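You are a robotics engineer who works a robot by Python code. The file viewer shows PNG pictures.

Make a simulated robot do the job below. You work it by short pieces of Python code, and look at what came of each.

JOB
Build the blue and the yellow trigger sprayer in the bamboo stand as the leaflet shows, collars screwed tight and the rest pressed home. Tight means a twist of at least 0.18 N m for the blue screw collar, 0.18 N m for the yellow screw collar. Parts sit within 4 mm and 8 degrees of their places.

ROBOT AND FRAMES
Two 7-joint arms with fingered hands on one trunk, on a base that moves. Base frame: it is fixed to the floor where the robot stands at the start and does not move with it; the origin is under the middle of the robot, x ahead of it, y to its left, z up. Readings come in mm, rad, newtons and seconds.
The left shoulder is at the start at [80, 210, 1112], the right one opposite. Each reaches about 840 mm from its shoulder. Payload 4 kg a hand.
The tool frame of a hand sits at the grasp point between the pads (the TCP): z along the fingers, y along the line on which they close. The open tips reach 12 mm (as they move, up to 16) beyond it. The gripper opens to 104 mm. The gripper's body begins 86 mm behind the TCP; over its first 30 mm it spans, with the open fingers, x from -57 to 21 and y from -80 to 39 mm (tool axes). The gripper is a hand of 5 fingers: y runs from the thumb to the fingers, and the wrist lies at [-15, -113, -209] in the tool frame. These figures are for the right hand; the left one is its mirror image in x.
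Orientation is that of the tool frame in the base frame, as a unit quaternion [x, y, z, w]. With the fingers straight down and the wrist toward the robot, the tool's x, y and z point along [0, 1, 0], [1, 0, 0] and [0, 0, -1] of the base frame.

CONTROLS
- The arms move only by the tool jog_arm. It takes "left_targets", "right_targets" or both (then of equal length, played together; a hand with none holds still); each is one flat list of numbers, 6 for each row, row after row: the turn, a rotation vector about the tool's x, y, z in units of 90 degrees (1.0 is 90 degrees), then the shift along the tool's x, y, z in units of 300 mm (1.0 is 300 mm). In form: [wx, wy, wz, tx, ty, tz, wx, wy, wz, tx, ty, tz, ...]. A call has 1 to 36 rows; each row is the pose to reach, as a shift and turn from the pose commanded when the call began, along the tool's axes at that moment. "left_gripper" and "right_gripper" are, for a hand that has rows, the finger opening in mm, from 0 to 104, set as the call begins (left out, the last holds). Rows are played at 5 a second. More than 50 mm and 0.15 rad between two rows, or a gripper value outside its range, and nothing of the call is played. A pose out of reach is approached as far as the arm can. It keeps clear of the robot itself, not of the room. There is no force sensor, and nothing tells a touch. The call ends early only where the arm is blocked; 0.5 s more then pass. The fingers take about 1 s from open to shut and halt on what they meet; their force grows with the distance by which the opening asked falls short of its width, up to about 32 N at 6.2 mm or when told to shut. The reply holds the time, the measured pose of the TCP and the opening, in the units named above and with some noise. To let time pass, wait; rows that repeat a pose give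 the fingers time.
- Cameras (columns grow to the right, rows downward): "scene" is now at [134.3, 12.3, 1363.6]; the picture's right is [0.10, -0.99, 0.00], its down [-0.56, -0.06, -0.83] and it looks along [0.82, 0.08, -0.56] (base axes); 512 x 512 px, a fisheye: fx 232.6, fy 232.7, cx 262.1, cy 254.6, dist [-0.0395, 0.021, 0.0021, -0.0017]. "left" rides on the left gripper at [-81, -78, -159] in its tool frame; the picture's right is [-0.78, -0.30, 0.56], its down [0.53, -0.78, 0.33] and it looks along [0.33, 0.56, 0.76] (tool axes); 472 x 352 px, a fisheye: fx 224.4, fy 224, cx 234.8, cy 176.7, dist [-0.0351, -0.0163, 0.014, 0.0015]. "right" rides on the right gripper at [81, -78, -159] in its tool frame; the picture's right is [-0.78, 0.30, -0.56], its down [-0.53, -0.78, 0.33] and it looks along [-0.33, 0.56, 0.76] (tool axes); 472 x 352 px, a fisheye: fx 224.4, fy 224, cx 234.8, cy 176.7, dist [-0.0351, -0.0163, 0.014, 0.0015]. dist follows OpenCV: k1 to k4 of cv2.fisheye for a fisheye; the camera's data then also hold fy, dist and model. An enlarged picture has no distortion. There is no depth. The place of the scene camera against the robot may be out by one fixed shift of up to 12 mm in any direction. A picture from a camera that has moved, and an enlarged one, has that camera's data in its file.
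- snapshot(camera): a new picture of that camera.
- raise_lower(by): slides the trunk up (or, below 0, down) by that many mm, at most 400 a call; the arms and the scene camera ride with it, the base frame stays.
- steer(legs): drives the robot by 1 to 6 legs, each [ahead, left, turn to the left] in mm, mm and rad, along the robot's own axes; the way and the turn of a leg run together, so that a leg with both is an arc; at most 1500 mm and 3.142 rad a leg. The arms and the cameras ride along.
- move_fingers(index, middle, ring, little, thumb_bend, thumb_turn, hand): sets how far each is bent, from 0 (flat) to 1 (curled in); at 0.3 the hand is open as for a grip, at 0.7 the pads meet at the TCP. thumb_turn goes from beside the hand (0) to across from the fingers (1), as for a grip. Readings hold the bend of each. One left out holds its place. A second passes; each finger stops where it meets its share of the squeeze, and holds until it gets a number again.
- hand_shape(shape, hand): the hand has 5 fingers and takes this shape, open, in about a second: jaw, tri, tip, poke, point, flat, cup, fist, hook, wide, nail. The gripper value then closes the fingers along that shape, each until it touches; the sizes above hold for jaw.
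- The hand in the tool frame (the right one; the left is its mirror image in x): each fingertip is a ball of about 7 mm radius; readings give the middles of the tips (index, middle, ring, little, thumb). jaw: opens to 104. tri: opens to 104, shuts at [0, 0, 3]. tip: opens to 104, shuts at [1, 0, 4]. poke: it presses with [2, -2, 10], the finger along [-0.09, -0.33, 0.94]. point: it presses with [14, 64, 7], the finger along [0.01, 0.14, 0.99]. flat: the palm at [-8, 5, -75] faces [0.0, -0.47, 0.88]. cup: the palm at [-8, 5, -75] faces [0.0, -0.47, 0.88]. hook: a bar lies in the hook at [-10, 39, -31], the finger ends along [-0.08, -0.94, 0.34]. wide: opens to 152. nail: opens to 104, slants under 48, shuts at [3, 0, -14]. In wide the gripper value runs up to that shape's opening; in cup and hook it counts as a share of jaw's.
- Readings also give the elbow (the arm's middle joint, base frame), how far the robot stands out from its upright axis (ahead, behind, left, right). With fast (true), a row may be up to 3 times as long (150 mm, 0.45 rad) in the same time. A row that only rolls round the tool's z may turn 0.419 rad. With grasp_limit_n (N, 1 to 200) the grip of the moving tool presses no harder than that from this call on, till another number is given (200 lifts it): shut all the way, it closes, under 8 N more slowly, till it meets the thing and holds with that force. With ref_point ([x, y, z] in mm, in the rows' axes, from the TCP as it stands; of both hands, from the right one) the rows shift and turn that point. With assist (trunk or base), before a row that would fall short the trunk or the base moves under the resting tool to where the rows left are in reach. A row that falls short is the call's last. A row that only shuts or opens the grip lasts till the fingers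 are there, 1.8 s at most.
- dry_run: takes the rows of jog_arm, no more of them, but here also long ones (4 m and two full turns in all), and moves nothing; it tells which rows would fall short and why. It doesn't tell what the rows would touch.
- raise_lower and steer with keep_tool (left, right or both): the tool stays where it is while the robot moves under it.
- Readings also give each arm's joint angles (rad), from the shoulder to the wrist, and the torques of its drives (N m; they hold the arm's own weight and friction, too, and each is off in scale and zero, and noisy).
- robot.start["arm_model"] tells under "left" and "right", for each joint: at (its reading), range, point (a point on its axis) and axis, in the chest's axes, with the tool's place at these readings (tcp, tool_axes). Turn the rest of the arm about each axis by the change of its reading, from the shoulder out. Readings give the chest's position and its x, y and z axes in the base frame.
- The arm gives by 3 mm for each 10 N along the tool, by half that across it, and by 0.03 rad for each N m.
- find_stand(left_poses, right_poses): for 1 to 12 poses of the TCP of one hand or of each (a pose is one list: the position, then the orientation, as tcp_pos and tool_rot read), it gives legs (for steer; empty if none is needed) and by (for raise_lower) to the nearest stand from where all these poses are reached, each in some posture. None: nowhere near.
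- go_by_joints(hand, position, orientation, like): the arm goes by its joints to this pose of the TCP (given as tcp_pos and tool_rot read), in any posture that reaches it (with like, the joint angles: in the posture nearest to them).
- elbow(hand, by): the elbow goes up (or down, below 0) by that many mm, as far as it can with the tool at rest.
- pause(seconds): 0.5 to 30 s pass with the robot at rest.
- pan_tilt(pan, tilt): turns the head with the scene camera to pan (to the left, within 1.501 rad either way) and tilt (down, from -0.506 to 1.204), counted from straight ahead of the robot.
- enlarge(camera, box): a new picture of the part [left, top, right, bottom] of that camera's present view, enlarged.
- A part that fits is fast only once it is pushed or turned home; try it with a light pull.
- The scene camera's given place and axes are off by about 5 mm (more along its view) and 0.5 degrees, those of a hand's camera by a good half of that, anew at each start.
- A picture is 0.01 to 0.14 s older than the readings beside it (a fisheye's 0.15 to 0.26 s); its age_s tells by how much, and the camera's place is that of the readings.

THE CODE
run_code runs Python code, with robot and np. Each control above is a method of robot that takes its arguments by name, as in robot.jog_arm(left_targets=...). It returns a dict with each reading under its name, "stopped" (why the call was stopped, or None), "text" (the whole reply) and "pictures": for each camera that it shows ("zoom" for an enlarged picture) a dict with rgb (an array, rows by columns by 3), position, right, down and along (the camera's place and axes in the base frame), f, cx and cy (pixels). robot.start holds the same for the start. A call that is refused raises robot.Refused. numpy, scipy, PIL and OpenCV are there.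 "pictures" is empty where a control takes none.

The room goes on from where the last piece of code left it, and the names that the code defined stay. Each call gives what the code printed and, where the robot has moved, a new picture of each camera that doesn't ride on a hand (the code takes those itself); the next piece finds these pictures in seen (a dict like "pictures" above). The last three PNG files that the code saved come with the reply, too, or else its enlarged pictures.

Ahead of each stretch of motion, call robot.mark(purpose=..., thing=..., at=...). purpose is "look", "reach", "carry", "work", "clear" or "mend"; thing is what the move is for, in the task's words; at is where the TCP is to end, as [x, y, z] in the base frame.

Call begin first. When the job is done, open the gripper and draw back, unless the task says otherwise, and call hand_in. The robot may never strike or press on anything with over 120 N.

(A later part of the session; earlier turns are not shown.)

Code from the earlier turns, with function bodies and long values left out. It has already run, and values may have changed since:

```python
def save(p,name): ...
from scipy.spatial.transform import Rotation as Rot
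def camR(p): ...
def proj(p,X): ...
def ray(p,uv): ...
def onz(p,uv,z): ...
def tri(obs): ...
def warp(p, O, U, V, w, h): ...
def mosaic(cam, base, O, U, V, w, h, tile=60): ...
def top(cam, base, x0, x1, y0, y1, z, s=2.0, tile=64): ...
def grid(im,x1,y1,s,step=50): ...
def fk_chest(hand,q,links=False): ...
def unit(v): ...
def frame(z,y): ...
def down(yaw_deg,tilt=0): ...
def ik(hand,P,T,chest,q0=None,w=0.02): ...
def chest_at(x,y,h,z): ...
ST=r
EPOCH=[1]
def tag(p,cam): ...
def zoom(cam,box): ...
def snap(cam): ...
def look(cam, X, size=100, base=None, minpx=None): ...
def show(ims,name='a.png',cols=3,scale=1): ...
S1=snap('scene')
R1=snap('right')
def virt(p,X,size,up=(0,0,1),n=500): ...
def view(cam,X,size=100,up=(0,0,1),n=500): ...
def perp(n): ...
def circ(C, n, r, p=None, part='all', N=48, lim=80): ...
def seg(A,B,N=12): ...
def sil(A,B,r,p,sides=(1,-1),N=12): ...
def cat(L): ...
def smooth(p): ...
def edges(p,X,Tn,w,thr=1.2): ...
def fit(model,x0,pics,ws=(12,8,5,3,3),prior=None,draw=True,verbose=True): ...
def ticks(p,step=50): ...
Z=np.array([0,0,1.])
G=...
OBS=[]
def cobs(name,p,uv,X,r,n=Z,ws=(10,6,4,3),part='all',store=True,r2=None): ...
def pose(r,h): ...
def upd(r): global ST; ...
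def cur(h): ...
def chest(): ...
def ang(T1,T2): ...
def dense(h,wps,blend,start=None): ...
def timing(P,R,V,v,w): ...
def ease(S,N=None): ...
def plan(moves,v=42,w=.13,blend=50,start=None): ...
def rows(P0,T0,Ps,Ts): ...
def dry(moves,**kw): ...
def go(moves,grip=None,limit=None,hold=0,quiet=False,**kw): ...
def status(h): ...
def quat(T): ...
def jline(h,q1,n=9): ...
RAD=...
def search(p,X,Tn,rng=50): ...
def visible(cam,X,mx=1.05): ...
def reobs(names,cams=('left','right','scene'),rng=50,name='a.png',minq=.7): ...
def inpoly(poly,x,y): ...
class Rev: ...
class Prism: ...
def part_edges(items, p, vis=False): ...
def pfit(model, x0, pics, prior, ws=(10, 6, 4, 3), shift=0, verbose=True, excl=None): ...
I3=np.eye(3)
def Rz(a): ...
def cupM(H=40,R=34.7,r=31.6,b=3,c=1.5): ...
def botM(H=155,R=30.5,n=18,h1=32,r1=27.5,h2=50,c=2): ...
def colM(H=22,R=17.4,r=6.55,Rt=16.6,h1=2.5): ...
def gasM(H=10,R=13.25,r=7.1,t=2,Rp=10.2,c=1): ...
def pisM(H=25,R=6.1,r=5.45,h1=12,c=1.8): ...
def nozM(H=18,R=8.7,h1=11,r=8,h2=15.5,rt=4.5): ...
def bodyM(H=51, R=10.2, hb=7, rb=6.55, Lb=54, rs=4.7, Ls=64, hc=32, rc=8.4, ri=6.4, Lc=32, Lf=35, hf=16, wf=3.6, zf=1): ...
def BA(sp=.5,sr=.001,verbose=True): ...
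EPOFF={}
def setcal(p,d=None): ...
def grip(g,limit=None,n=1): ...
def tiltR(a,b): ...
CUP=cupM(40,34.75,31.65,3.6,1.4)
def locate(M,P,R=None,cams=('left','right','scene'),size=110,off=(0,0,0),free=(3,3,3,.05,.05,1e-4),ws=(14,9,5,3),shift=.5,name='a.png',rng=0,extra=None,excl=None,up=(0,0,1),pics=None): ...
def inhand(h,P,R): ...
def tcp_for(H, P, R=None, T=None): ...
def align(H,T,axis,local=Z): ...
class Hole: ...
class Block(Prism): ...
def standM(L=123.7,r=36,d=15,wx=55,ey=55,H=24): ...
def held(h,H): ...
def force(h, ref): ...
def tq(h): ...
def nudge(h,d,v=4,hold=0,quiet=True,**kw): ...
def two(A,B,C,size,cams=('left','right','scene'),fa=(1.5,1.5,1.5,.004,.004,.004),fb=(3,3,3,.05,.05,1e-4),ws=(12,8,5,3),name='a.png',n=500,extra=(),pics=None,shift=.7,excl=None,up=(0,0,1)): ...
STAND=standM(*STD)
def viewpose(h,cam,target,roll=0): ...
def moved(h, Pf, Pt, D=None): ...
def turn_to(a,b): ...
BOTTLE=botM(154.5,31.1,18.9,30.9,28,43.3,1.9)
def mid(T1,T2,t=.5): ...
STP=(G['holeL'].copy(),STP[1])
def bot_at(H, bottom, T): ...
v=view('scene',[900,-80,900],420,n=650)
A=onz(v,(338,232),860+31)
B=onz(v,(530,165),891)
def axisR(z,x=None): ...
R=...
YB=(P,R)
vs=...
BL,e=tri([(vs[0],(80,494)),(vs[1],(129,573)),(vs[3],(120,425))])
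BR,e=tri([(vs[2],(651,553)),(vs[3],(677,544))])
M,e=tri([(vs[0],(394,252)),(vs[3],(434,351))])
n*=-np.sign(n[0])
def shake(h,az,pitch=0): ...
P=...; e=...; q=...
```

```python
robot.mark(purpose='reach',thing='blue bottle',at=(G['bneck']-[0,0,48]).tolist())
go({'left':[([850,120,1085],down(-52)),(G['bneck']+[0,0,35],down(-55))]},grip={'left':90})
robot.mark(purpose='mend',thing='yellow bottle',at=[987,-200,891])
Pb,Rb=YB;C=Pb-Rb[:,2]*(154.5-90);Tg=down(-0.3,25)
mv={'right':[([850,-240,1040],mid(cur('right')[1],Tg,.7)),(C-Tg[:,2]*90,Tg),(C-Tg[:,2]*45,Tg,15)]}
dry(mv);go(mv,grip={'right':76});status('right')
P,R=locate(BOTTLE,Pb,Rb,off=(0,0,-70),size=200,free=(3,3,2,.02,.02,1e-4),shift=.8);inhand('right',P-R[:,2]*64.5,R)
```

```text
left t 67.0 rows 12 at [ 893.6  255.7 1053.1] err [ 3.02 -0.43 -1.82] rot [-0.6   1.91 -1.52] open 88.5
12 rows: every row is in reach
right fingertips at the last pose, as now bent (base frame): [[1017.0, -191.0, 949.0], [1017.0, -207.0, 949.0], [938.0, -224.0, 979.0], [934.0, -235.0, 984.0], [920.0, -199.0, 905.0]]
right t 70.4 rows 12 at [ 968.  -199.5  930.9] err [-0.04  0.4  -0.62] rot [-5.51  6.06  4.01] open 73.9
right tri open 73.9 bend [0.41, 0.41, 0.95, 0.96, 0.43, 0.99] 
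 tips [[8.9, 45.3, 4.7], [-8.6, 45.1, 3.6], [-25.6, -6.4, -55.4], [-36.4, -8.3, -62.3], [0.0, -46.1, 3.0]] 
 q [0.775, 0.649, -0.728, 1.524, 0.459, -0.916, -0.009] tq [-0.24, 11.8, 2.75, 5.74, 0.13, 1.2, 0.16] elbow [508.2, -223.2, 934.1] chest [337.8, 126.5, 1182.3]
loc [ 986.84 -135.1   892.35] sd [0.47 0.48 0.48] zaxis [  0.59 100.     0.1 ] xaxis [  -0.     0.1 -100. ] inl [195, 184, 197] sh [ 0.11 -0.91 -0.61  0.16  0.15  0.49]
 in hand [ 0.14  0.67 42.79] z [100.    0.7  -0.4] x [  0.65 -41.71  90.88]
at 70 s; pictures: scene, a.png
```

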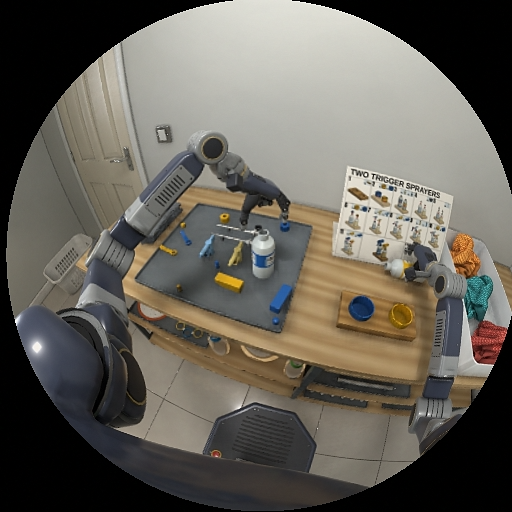

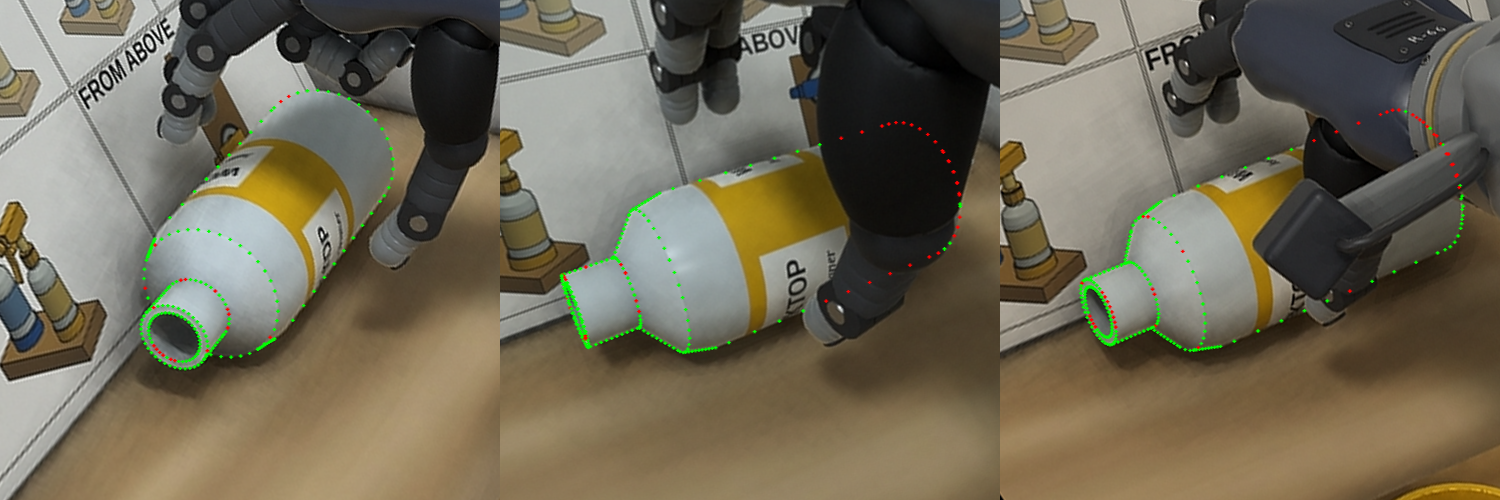

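```python
P,T=cur('right');t0=tq('right')
go({'right':[(P+T@[0,0.5,43],T,9)]},grip={'right':71});print(force('right',t0))
grip({'right':57})
P,R=locate(BOTTLE,Pb,Rb,off=(0,0,-70),size=200,free=(4,3,2,.03,.03,1e-4),shift=.8);HR=inhand('right',P,R)
```

```text
right t 72.0 rows 6 at [ 985.6 -199.4  892.9] err [-0.79  0.34  0.87] rot [-2.76 -0.   -0.6 ] open 71.5
[ 4.58 -0.73 -1.69]
right t 73.4 open 54.7 tips [[8.8, 34.4, 3.8], [-8.9, 35.4, 4.2], [-24.5, -7.6, -61.5], [-35.5, -8.3, -66.4], [0.1, -36.0, 3.5]] at [985.4, -199.6, 893.0]
loc [ 988.02 -136.07  891.48] sd [0.44 0.45 0.46] zaxis [ 1.   99.99  0.1 ] xaxis [  -0.     0.1 -100. ] inl [172, 183, 186] sh [ 0.16 -1.07 -0.05  0.45 -0.34  0.42]
 in hand [63.55  1.75  2.02] z [99.99  0.96 -0.4 ] x [  0.76 -41.87  90.81]
at 73 s; pictures: scene, a.png
```

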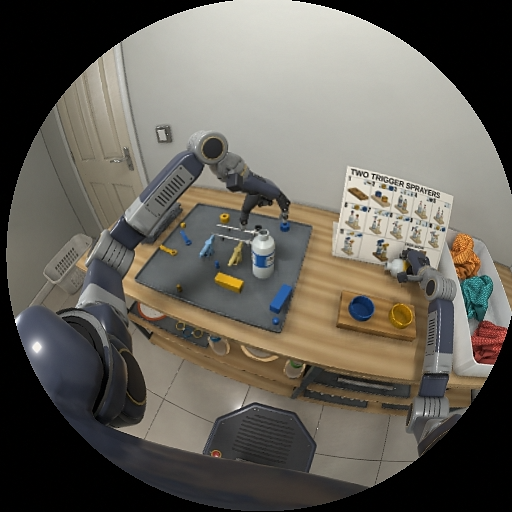

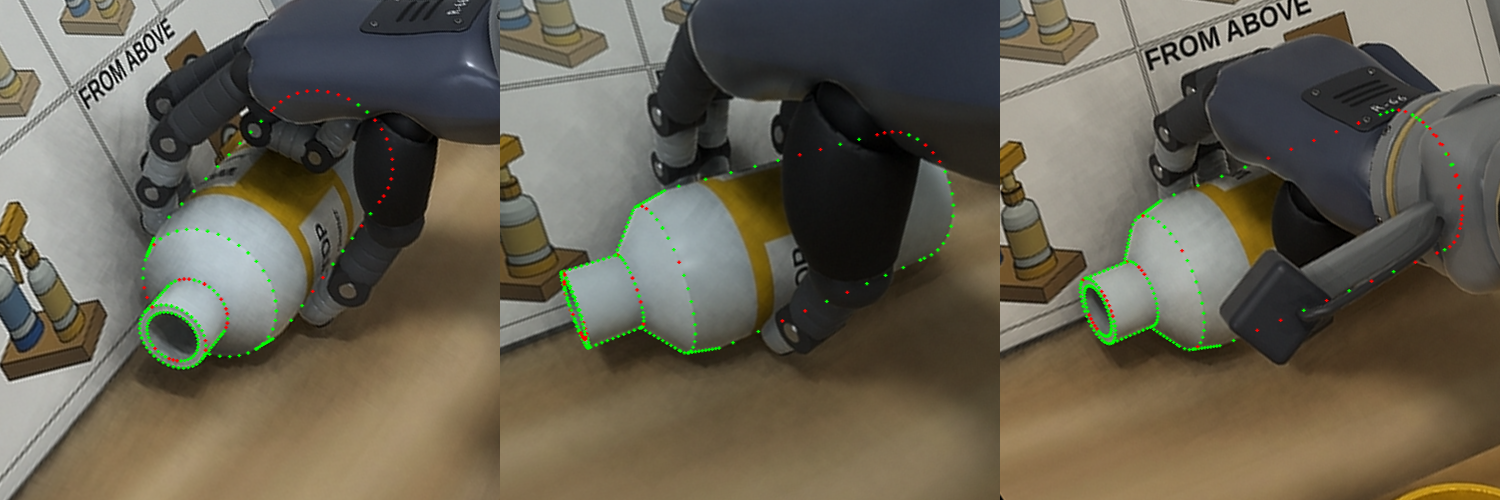

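```python
P,T=cur('right')
go({'right':[(P+[-22,0,25],T,10)]})
P,R=locate(BOTTLE,*held('right',HR),off=(0,0,-70),size=200,free=(4,3,3,.05,.05,1e-4),shift=.8);HR=inhand('right',P,R);print(ST['right_fingertips'])
Pt,Tt=bot_at(HR,G['yc2']+[0,0,12],shake('right',55));P,T=cur('right')
mv={'right':[(P+[-50,0,90],mid(T,Tt,.15)),(Pt+[35,-10,45],mid(T,Tt,.7)),(Pt+[0,0,20],Tt),(Pt,Tt,10)]}
dry(mv);dry({'right':mv['right']+[(Pt-[0,0,55],Tt)]})
pl=plan(mv)['right'];print([(p+t@HR[0]-154.5*(t@HR[1])[:,2]).round().tolist() for p,t in zip(*pl)])
```

```text
right t 74.9 rows 5 at [ 964.5 -199.6  918.2] err [1.1 0.  0.2] rot [1.38 1.38 0.3 ] open 57.7
loc [ 963.23 -135.82  919.96] sd [0.43 0.45 0.46] zaxis [-2.46 99.74  6.74] xaxis [ -0.19   6.74 -99.77] inl [188, 190, 199] sh [ 0.15 -0.83 -0.04  0.1  -0.27  0.53]
 in hand [63.77 -0.43 -2.51] z [99.7   0.56 -7.74] x [  7.26 -41.82  90.55]
[[7.8, 34.9, 4.5], [-8.9, 35.4, 4.2], [-24.5, -7.6, -61.5], [-35.8, -7.2, -66.1], [0.4, -37.7, 2.4]]
15 rows: every row is in reach
right fingertips at the last pose, as now bent (base frame): [[826.0, -181.0, 1017.0], [825.0, -182.0, 1000.0], [753.0, -213.0, 988.0], [750.0, -217.0, 978.0], [765.0, -141.0, 1008.0]]
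17 rows: every row is in reach
right fingertips at the last pose, as now bent (base frame): [[826.0, -181.0, 962.0], [825.0, -182.0, 945.0], [753.0, -212.0, 933.0], [750.0, -217.0, 923.0], [765.0, -141.0, 953.0]]
[[957.0, -289.0, 924.0], [936.0, -288.0, 951.0], [915.0, -282.0, 966.0], [899.0, -275.0, 971.0], [884.0, -265.0, 972.0], [870.0, -254.0, 971.0], [857.0, -242.0, 970.0], [844.0, -229.0, 970.0], [832.0, -215.0, 968.0], [822.0, -201.0, 962.0], [812.0, -187.0, 954.0], [803.0, -173.0, 945.0], [796.0, -163.0, 934.0], [796.0, -162.0, 925.0], [796.0, -162.0, 920.0]]
at 75 s; pictures: scene, a.png
```

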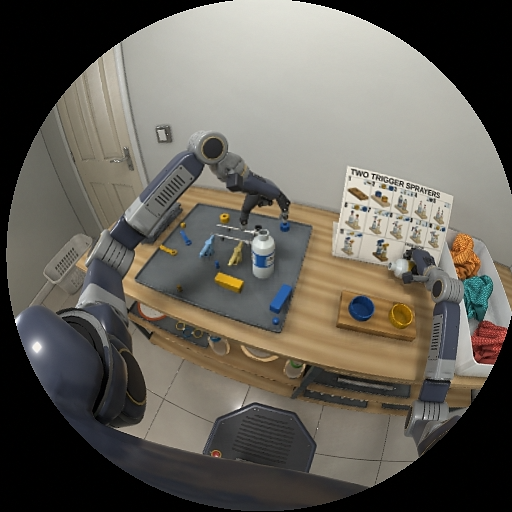

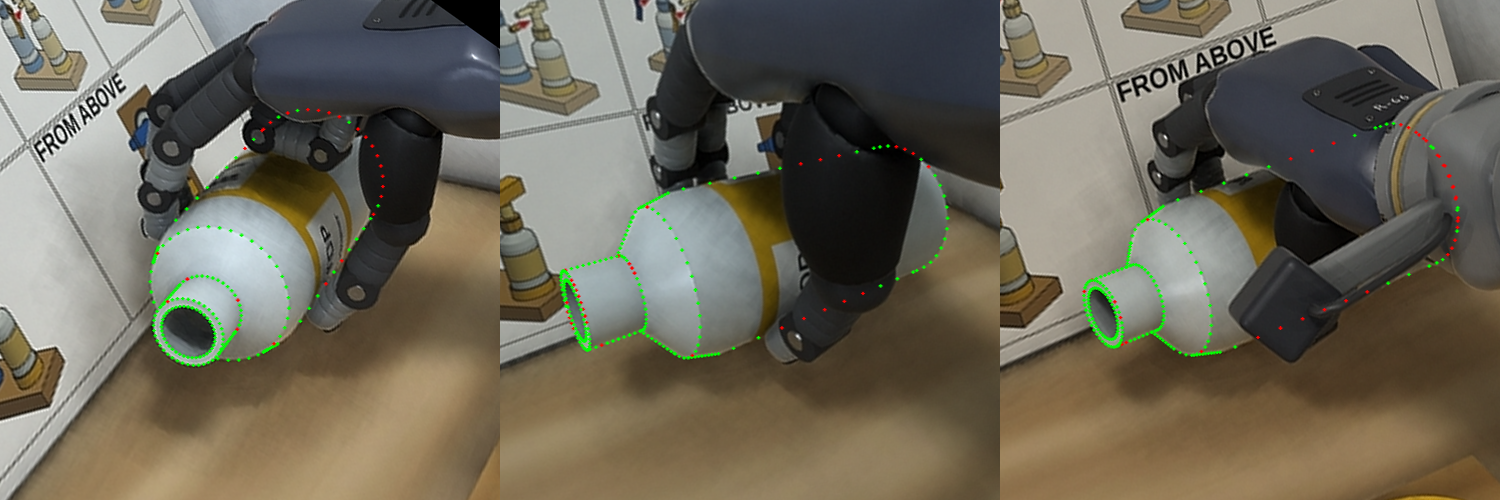

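```python
robot.mark(purpose='mend',thing='yellow bottle',at=(Pt-[0,0,48]).tolist())
mv['right'][-1]=(Pt+[0,0,4],Tt,10);go(mv);status('right')
P,R=held('right',HR)
P,R=locate(BOTTLE,P,R,off=(0,0,-85),size=220,free=(6,6,3,.15,.15,1e-4),shift=.8,ws=(30,20,14,9,5,3),name=None);HR=inhand('right',P,R)
a,b=two((CUP,G['yc2'],I3),(BOTTLE,P,R),G['yc2']+[0,0,70],240,n=600,ws=(12,8,5,3),extra=[(STAND,)+STP],fa=(1.5,1.5,1.5,.003,.003,1e-4));print('foot',b[0]-154.5*b[1][:,2])
```

```text
right t 78.2 rows 15 at [ 794.9 -163.8 1013.6] err [-0.34  1.09 -0.86] rot [2.05 1.53 0.82] open 56.9
right tri open 56.9 bend [0.49, 0.48, 0.96, 0.97, 0.48, 1.0] 
 tips [[9.3, 35.0, 3.8], [-8.9, 35.4, 4.2], [-24.7, -7.0, -57.0], [-36.0, -7.2, -62.9], [0.4, -37.7, 2.4]] 
 q [1.044, 0.019, -0.284, 1.939, 1.34, -1.176, 0.398] tq [-0.72, 5.2, -0.4, 6.78, 1.23, 0.64, 0.14] elbow [390.8, -79.0, 882.9] chest [334.6, 127.3, 1182.8]
loc [ 793.6  -166.09 1078.81] sd [0.51 0.6  0.5 ] zaxis [-2.08 -2.26 99.95] xaxis [17.72 98.38  2.6 ] inl [194, 208] sh [-0.86  1.43  0.25 -1.88]
 in hand [64.82  0.46 -7.61] z [ 99.43  -0.1  -10.69] x [  9.67 -41.81  90.32]
A [ 797.31 -163.7   905.2 ] z [ -0.03   0.05 100.  ] | B [ 793.48 -165.76 1079.06] z [-2.17 -2.27 99.95] x [17.72 98.38  2.62] | B-A [ -3.83  -2.06 173.86] inl [235, 274] sh [-0.45  1.69  0.43 -1.8 ]
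foot [ 796.83 -162.25  924.64]
at 78 s; pictures: scene, a.png
```

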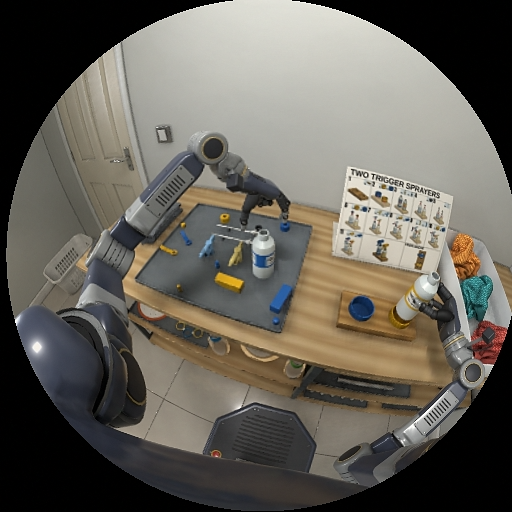

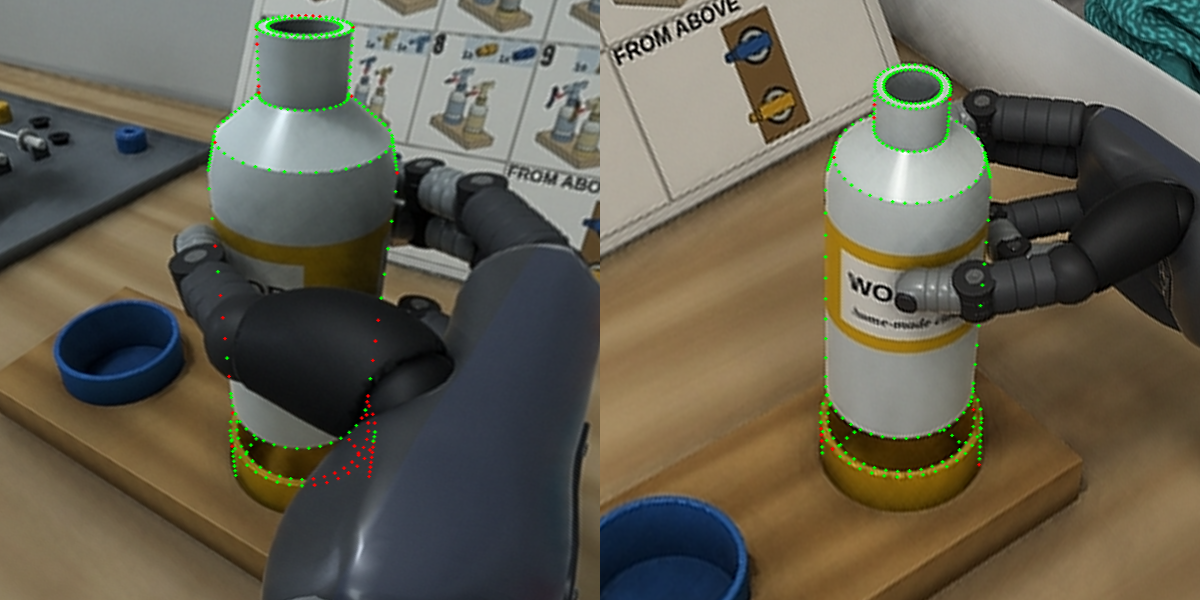

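```python
G['hb1']=b[0];RAD['hb1']=(10.4,13.5)
reobs(['bc2','hb1','bneck','bcol','g2','g1','ycol'],minq=.7,name='c.png',rng=30)
BA(verbose=False);print({k:v[:3] for k,v in EPOFF.items() if k[1]==EPOCH[0]},G['bc2'],G['yc2'])
a,b=two((CUP,G['yc2'],I3),(BOTTLE,)+b,G['yc2']+[0,0,70],240,ws=(12,8,5,3),extra=[(STAND,)+STP],fa=(1.5,1.5,.7,.003,.003,1e-4),pics=two.pics+[view(c,G['yc2']+[0,0,10],100,n=600) for c in('right','scene')],shift=.3);print('foot',b[0]-154.5*b[1][:,2])
```

```text
bc2 left [248.6 242.1] [31.66 34.77] 0.10 1.00
bc2 right [251.1 266.8] [31.32 34.44] 0.23 0.98
bc2 scene [249.7 247.1] [31.59 34.67] 0.11 0.99
hb1 right [245.6 263.4] [10.5  13.56] 1.03 0.66
hb1 scene [253.3 236.1] [10.42 13.5 ] 0.87 0.97
bneck left [255.  245.1] [10.48 13.53] 0.08 0.96
bneck right [259.5 285.4] [10.16 13.45] 0.39 1.00
bneck scene [252.6 247.3] [10.39 13.53] 0.24 0.99
bcol left [147.4 228.5] [22.45] 0.48 0.08
bcol right [263.4 285.6] [6.2] 0.88 0.77
bcol scene [253.  247.3] [6.45] 0.60 0.73
g2 left [249.5 245.5] [13.2  7.1] 9.00 0.00
g2 right [237.5 274. ] [13.07  6.59] 0.80 0.40
g2 scene [252.8 247. ] [13.25  7.13] 0.70 0.75
g1 left [255. 247.] [13.28  7.17] 0.18 0.92
g1 right [234.9 279.4] [12.27  7.06] 1.25 0.36
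g1 scene [257.2 232.7] [13.35  7.56] 0.72 0.28
ycol left [254.9 247.3] [6.61] 0.13 1.00
ycol right [255.  268.8] [6.93] 0.90 0.42
ycol scene [253.4 247. ] [6.59] 0.42 0.88
left [ 1.41  3.1  -3.26] [-2.62 -3.03  1.99] sd [0.45 0.43 0.59] [0.76 0.79 0.81]
right [-6.58  0.63  4.23] [-3.74 -1.15  1.02] sd [0.44 0.35 0.61] [0.77 0.71 0.82]
scene [-1.52  4.53  5.45] [-6.54  3.84 -1.95] sd [0.6  0.6  0.74] [0.79 0.86 0.84]
{('left', 32): array([ 0.45,  0.68, -0.01]), ('right', 32): array([-0.35, -0.21, -0.88]), ('scene', 32): array([-0.21,  0.16, -0.02])} [801.71 -38.81 906.23] [ 795.36 -161.33  906.51]
A [ 796.12 -162.51  906.09] z [ -0.09   0.07 100.  ] | B [ 792.16 -164.21 1079.73] z [-2.46 -1.89 99.95] x [17.73 98.39  2.3 ] | B-A [ -3.96  -1.7  173.63] inl [223, 270, 39, 93] sh [-0.21  0.06  0.1  -0.2  -0.26 -0.05  0.38 -0.18]
foot [ 795.96 -161.29  925.3 ]
at 78 s; pictures: c.png, a.png
```

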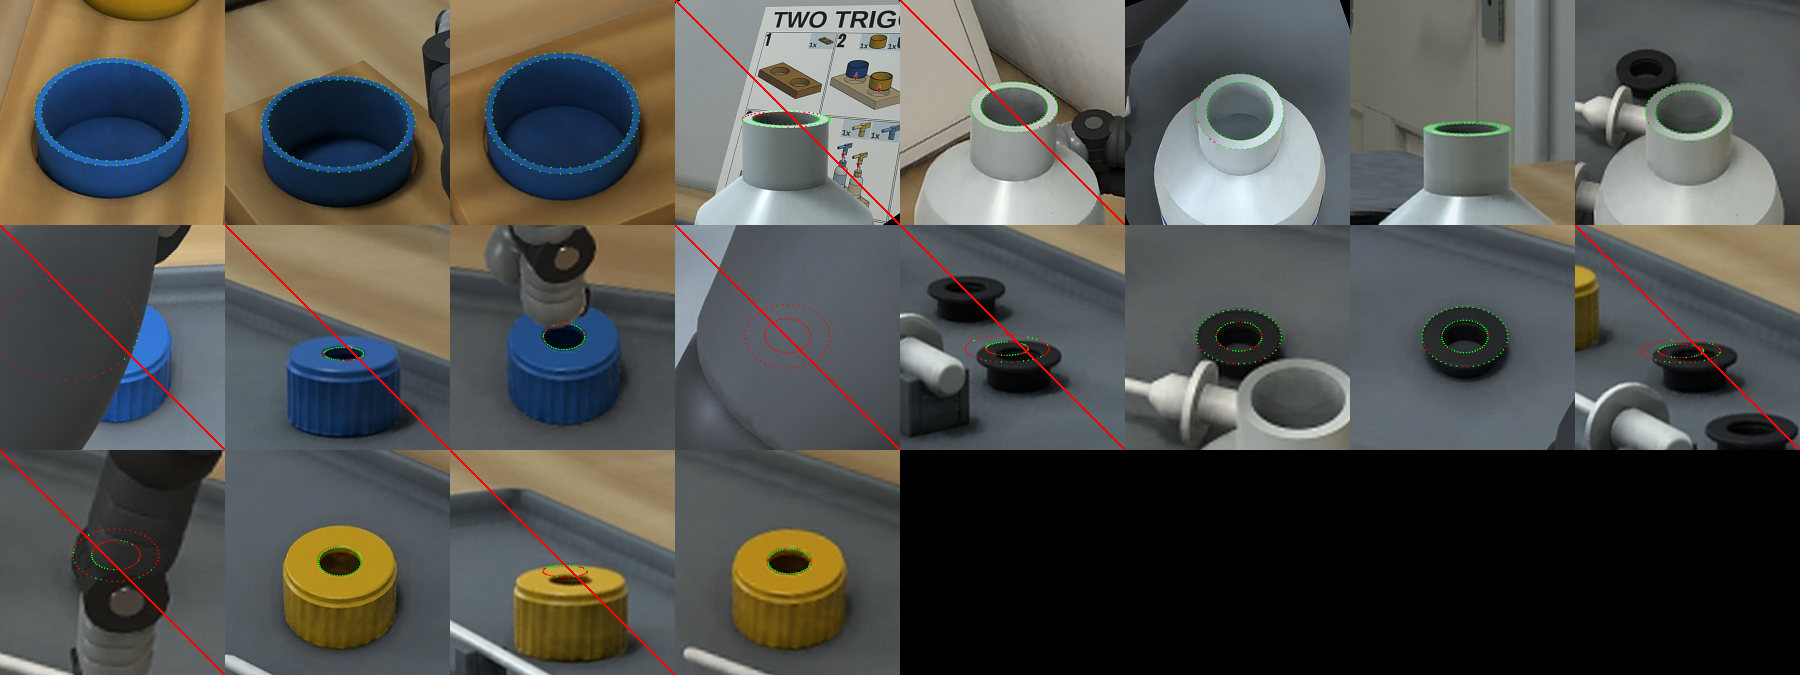

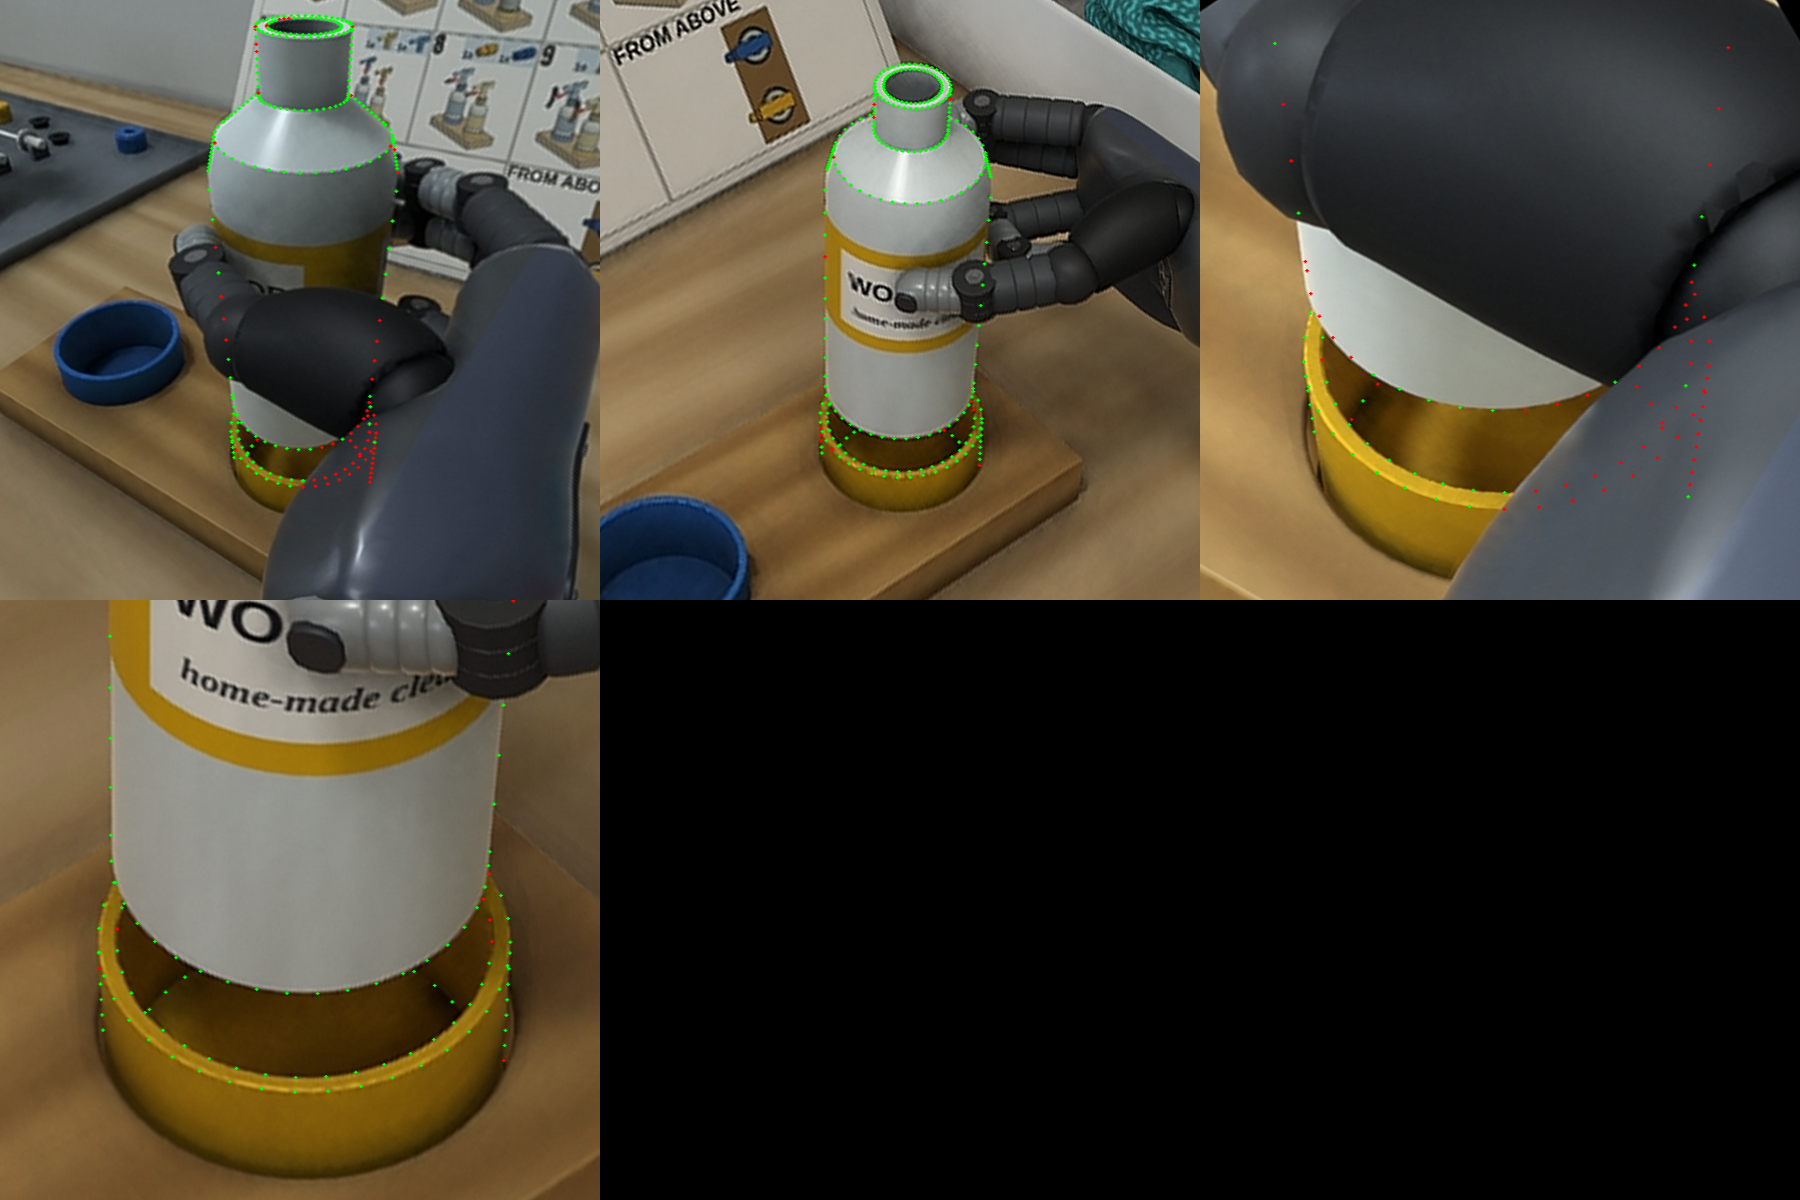

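```python
STP=(G['holeL'].copy(),STP[1]);OBS[:]=[o for o in OBS if o['name'] not in('yc2','hb1')]
foot=b[0]-154.5*b[1][:,2];D=turn_to(b[1][:,2],Z);t0=tq('right');cupY=a[0]
go({'right':[moved('right',foot,cupY+[0,0,5],D)+(6,),moved('right',foot,cupY+[0,0,-36.5],D)+(7,)]},blend=1,hold=1);print(force('right',t0))
a,b=two((CUP,cupY,I3),(BOTTLE,cupY+[0,0,119],I3),cupY+[0,0,50],220,n=600,ws=(16,12,8,5,3),extra=[(STAND,)+STP],fa=(1.5,1.5,1.,.01,.01,1e-4),fb=(3,3,4,.05,.05,1e-4))
```

```text
right t 80.6 rows 11 at [ 797.2 -164.2  958.3] err [-0.03 -0.85  0.38] rot [-1.13 -1.54 -0.9 ] open 57.2
[ 3.   -0.89  3.53]
A [ 796.74 -163.06  906.86] z [ -0.38  -0.49 100.  ] | B [ 796.56 -162.15 1025.28] z [ -0.01   0.16 100.  ] x [100.     0.     0.01] | B-A [ -0.18   0.91 118.42] inl [248, 190, 238] sh [ 0.21  0.15  0.52 -1.73  0.16  1.03]
at 81 s; pictures: scene, a.png
```

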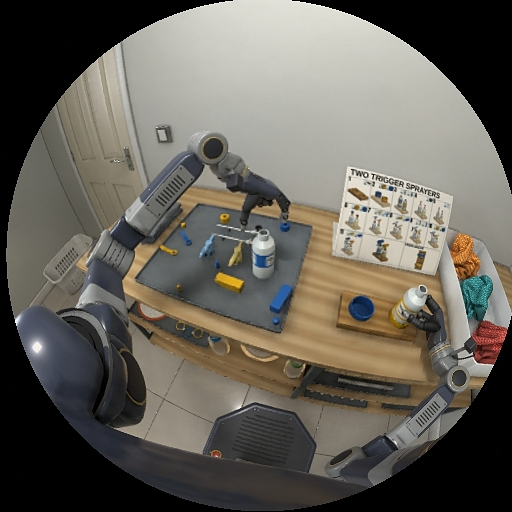

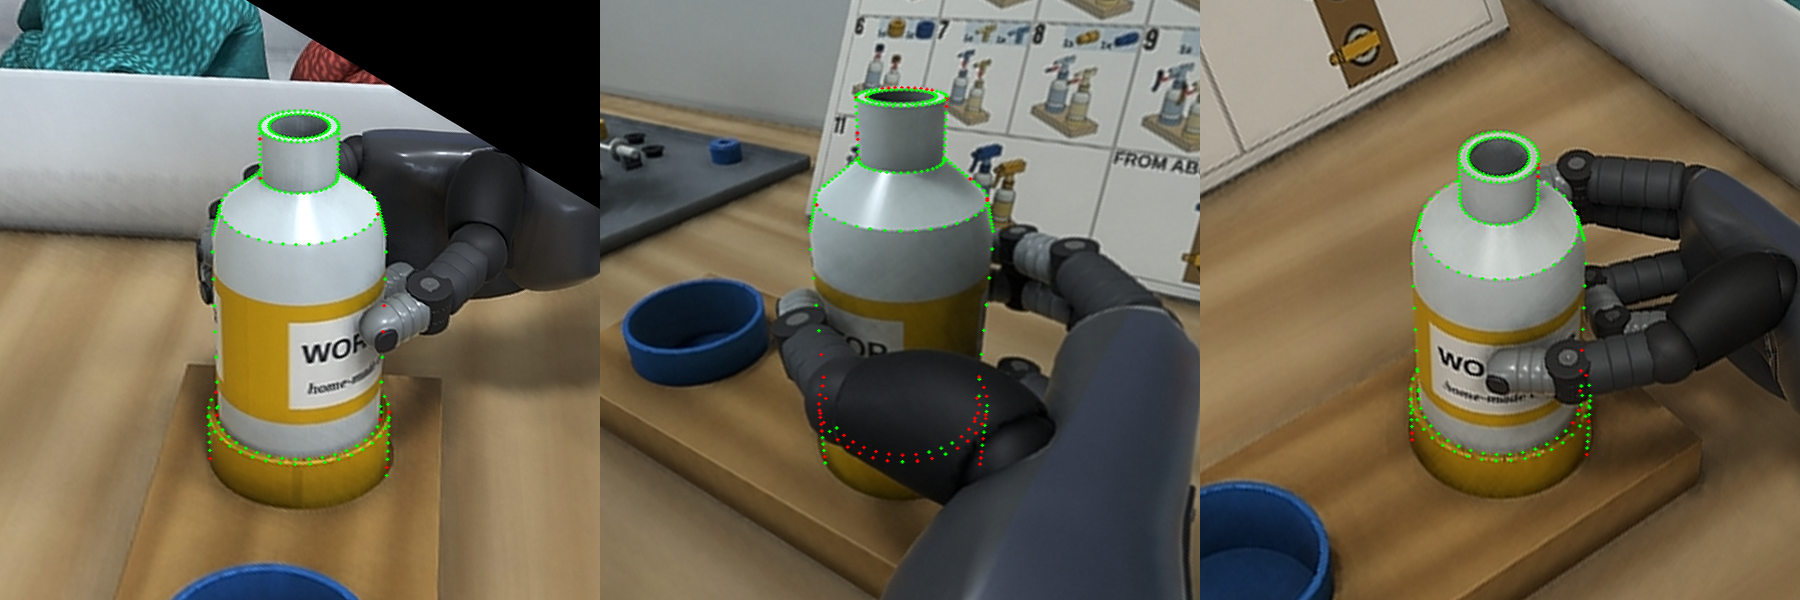

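```python
robot.mark(purpose='work',thing='yellow bottle',at=[797,-164,956])
def chk(): return two((CUP,cupY,I3),(BOTTLE,cupY+[0,0,119],I3),cupY+[0,0,50],220,n=600,ws=(20,12,8,5,3),extra=[(STAND,)+STP],fa=(1.5,1.5,3.,.01,.01,1e-4),fb=(3,3,4,.05,.05,1e-4))
nudge('right',[0,0,-7],v=2.5,hold=1);a,b=chk();status('right')
```

```text
right moved [-0.5 -0.5 -7.2] dF [ 1.21  0.63 -0.59] t 81.5
A [ 797.   -163.34  906.88] z [ -0.28   0.   100.  ] | B [ 796.74 -162.15 1025.33] z [ -0.05   0.18 100.  ] x [100.     0.     0.05] | B-A [ -0.26   1.18 118.45] inl [243, 173, 233] sh [ 0.48  0.1   0.84 -1.58  0.2   1.13]
right tri open 57.2 bend [0.49, 0.48, 0.96, 0.97, 0.48, 0.99] 
 tips [[9.3, 35.0, 3.8], [-8.9, 35.4, 4.2], [-24.7, -7.0, -57.0], [-36.0, -7.2, -62.9], [1.4, -38.0, 2.6]] 
 q [1.033, -0.047, -0.271, 1.803, 1.379, -1.155, 0.182] tq [-0.65, 3.75, 0.05, 5.97, 0.82, 0.22, 0.07] elbow [382.6, -60.2, 882.5] chest [334.3, 127.6, 1182.8]
at 82 s; pictures: scene, a.png
```

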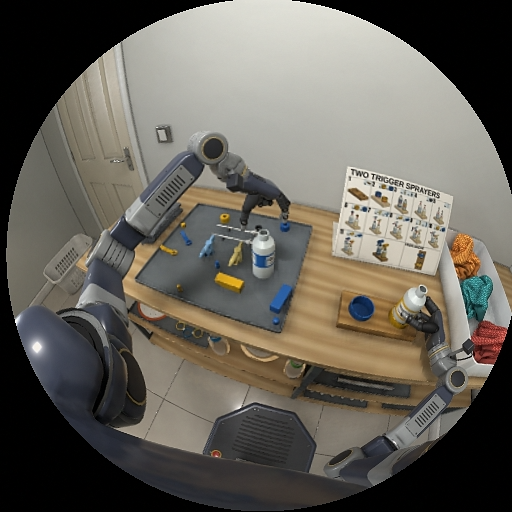

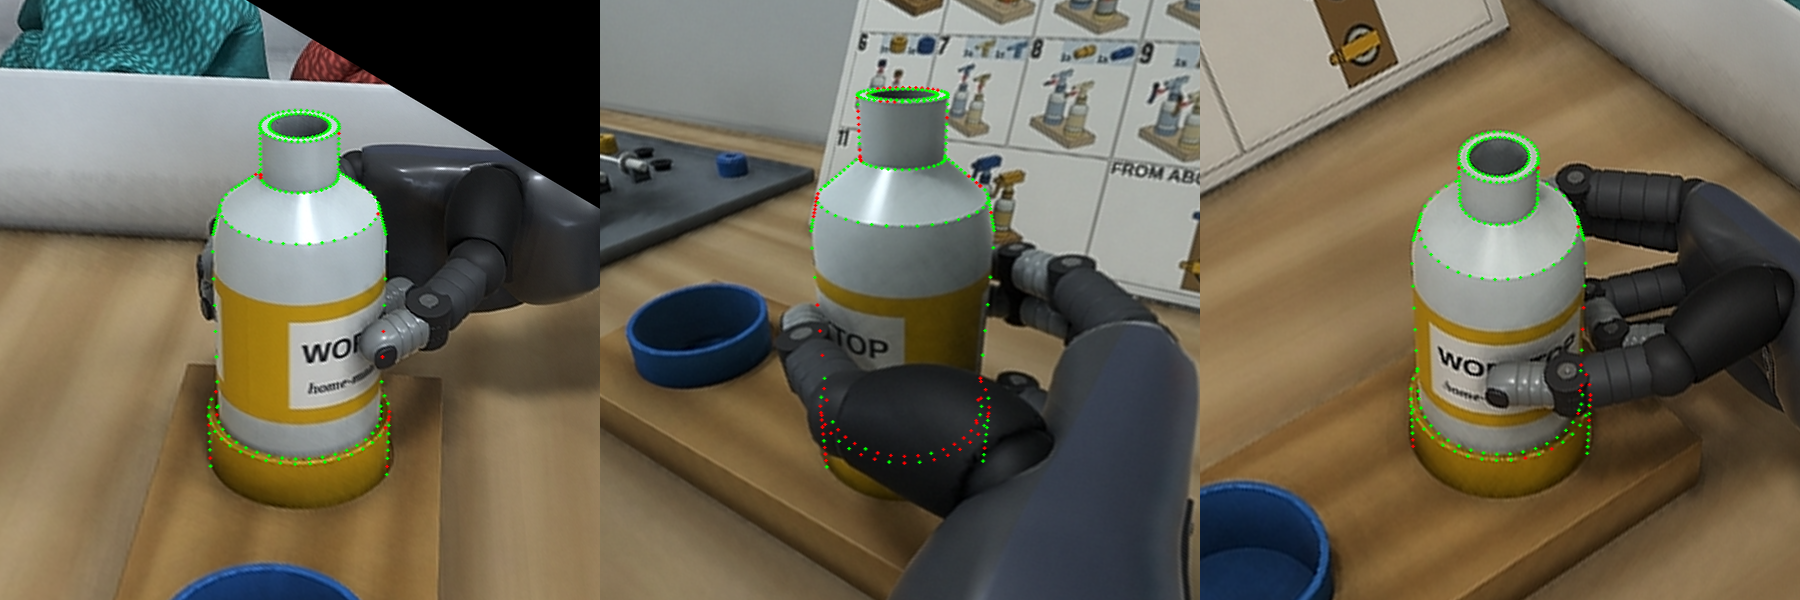

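```python
grip({'right':51})
nudge('right',[0,0,-5],v=2.5);a,b=chk();status('right')
```

```text
right t 82.4 open 49.1 tips [[8.5, 33.9, 4.2], [-8.1, 33.9, 3.9], [-25.6, -7.6, -62.2], [-36.1, -7.3, -67.7], [1.5, -35.2, 2.5]] at [796.6, -164.6, 951.1]
right moved [ 0.6 -0.4 -0.8] dF [-4.76 -1.39  7.53] t 83.5
A [ 796.41 -162.28  907.25] z [ -0.29  -0.17 100.  ] | B [ 796.8  -161.53 1025.39] z [  0.1    0.17 100.  ] x [100.   -0.   -0.1] | B-A [  0.39   0.75 118.14] inl [245, 179, 234] sh [ 0.38  1.56  0.72 -2.36  0.3   0.73]
right tri open 52.1 bend [0.49, 0.49, 1.0, 1.0, 0.51, 0.99] 
 tips [[8.5, 33.9, 4.2], [-8.1, 33.9, 3.9], [-25.5, -4.6, -65.3], [-37.3, -4.8, -69.7], [0.9, -35.9, 2.5]] 
 q [1.031, -0.049, -0.271, 1.792, 1.389, -1.15, 0.166] tq [-1.55, 2.86, -0.83, 3.28, -0.75, 0.01, -0.14] elbow [382.6, -60.2, 882.5] chest [334.9, 126.5, 1182.5]
at 84 s; pictures: scene, a.png
```

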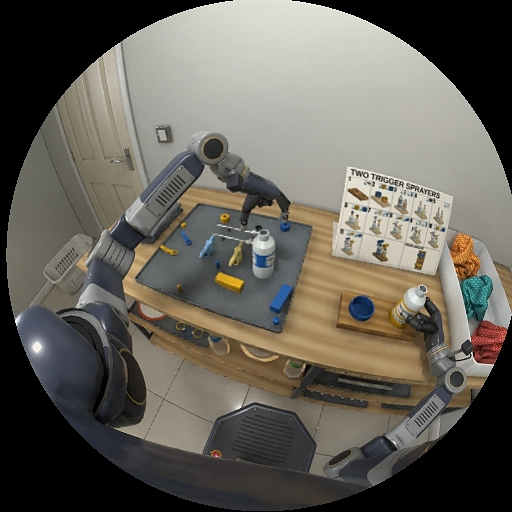

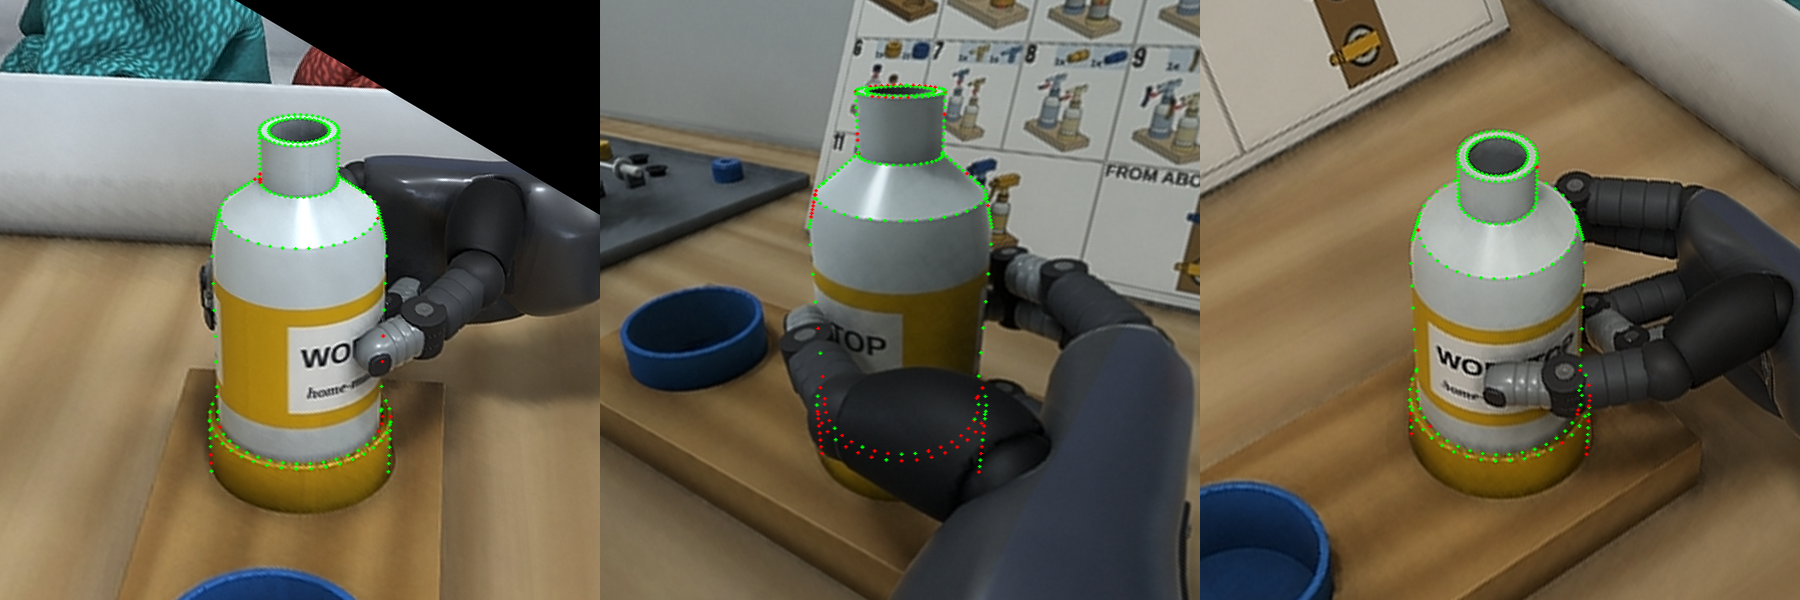

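```python
nudge('right',[0,0,10],v=3)
a,b=two((CUP,cupY+[0,0,3],I3),(BOTTLE,cupY+[0,0,124],I3),cupY+[0,0,50],220,n=600,ws=(20,12,8,5,3),extra=[(STAND,)+STP],fa=(1.5,1.5,4.,.01,.01,1e-4),fb=(3,3,4,.05,.05,1e-4))
```

```text
right moved [0.4 1.4 5. ] dF [ 3.    0.76 -9.64] t 84.8
A [ 795.87 -162.06  909.23] z [ -0.41  -0.19 100.  ] | B [ 795.93 -159.94 1028.96] z [-0.43  1.72 99.98] x [100.     0.     0.43] | B-A [  0.06   2.12 119.72] inl [241, 171, 240] sh [-0.02  2.82  0.79 -3.47  0.24  1.19]
at 85 s; pictures: scene, a.png
```

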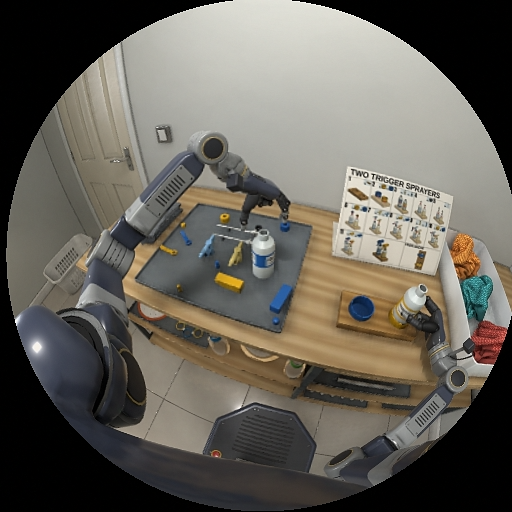

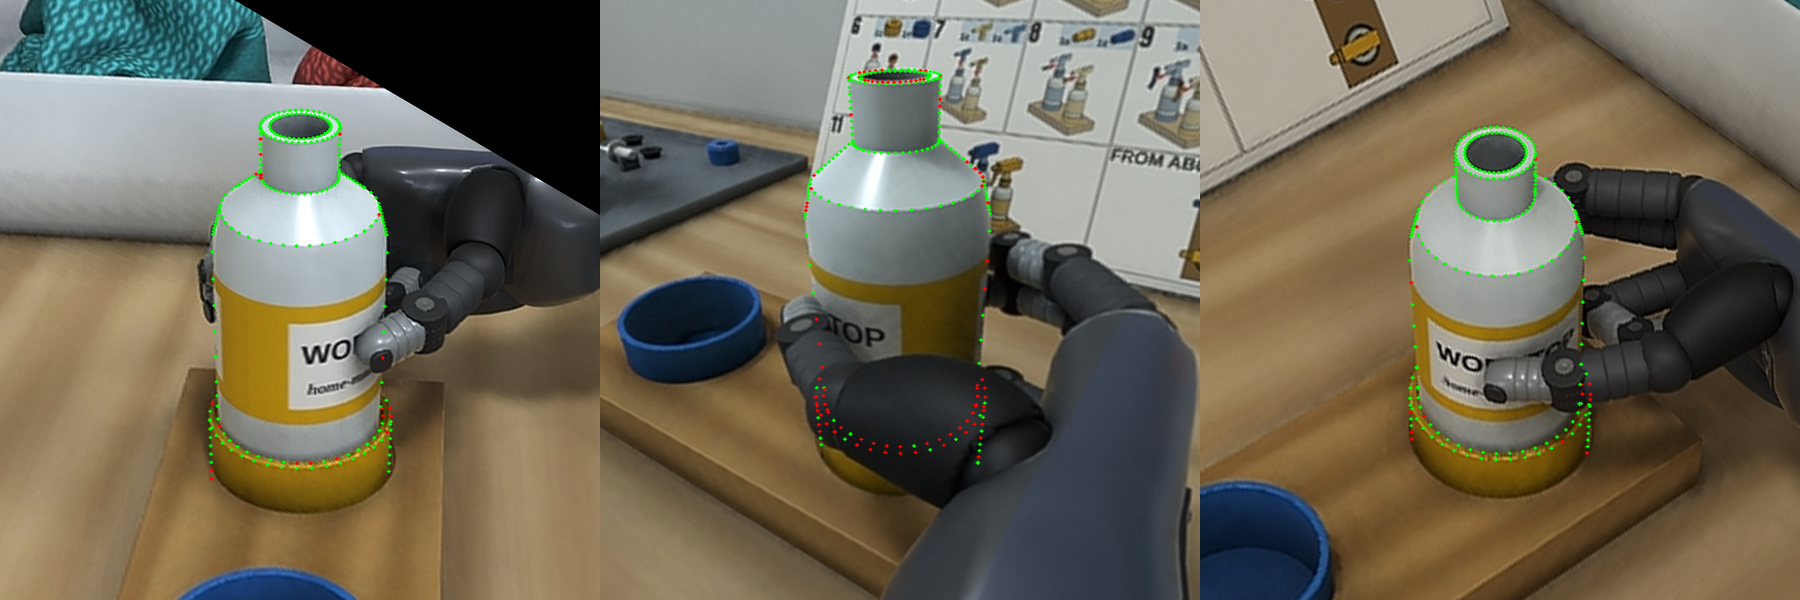

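```python
def multi(items,pics,ws=(12,8,5,3),shift=.7,name='a.png',excl=None,cols=3):
    # items: (model,P,R,free6)
    m=lambda x:[(it[0],x[6*i:6*i+3],it[2]@Rot.from_rotvec(x[6*i+3:6*i+6]).as_matrix()) for i,it in enumerate(items)]
    x=pfit(m,np.concatenate([np.r_[it[1],0,0,0] for it in items]),pics,np.concatenate([it[3] for it in items]),ws,shift,False,excl);o=[q[1:] for q in m(x)]
    for i,(P,R) in enumerate(o): print(i,P,'z',R[:,2]*100,'x',R[:,0]*100,'rel',P-o[0][0],'sd',pfit.sd[6*i:6*i+3])
    print('inl',pfit.n,'sh',pfit.shift)
    if name: show(pfit.ims,name,cols)
    return o
pics=[view(c,cupY+[0,0,-5],130,n=600) for c in('left','scene')]+[view(c,cupY+[0,0,100],110,n=600) for c in('left','scene')]
o=multi([(STAND,)+STP+((1,1,1,1e-3,1e-3,.004),),(CUP,cupY,I3,(1,1,3,.01,.01,1e-4)),(BOTTLE,)+b+((2,2,2,.02,.02,1e-4),)],pics,cols=2)
```

```text
0 [802.77 -38.55 885.82] z [ -0.   0. 100.] x [99.82 -6.03  0.  ] rel [0. 0. 0.] sd [0.47 0.4  0.48]
1 [ 796.33 -162.94  905.74] z [ -0.11   0.07 100.  ] x [100.     0.     0.11] rel [  -6.44 -124.39   19.93] sd [0.34 0.38 0.47]
2 [ 796.28 -160.79 1026.06] z [-0.54  1.85 99.98] x [100.     0.01   0.54] rel [  -6.49 -122.25  140.25] sd [0.35 0.38 0.39]
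inl [101, 127, 126, 181] sh [ 0.36  0.32 -0.04 -0.44  0.4   0.69  0.03 -0.45]
at 85 s; pictures: a.png
```

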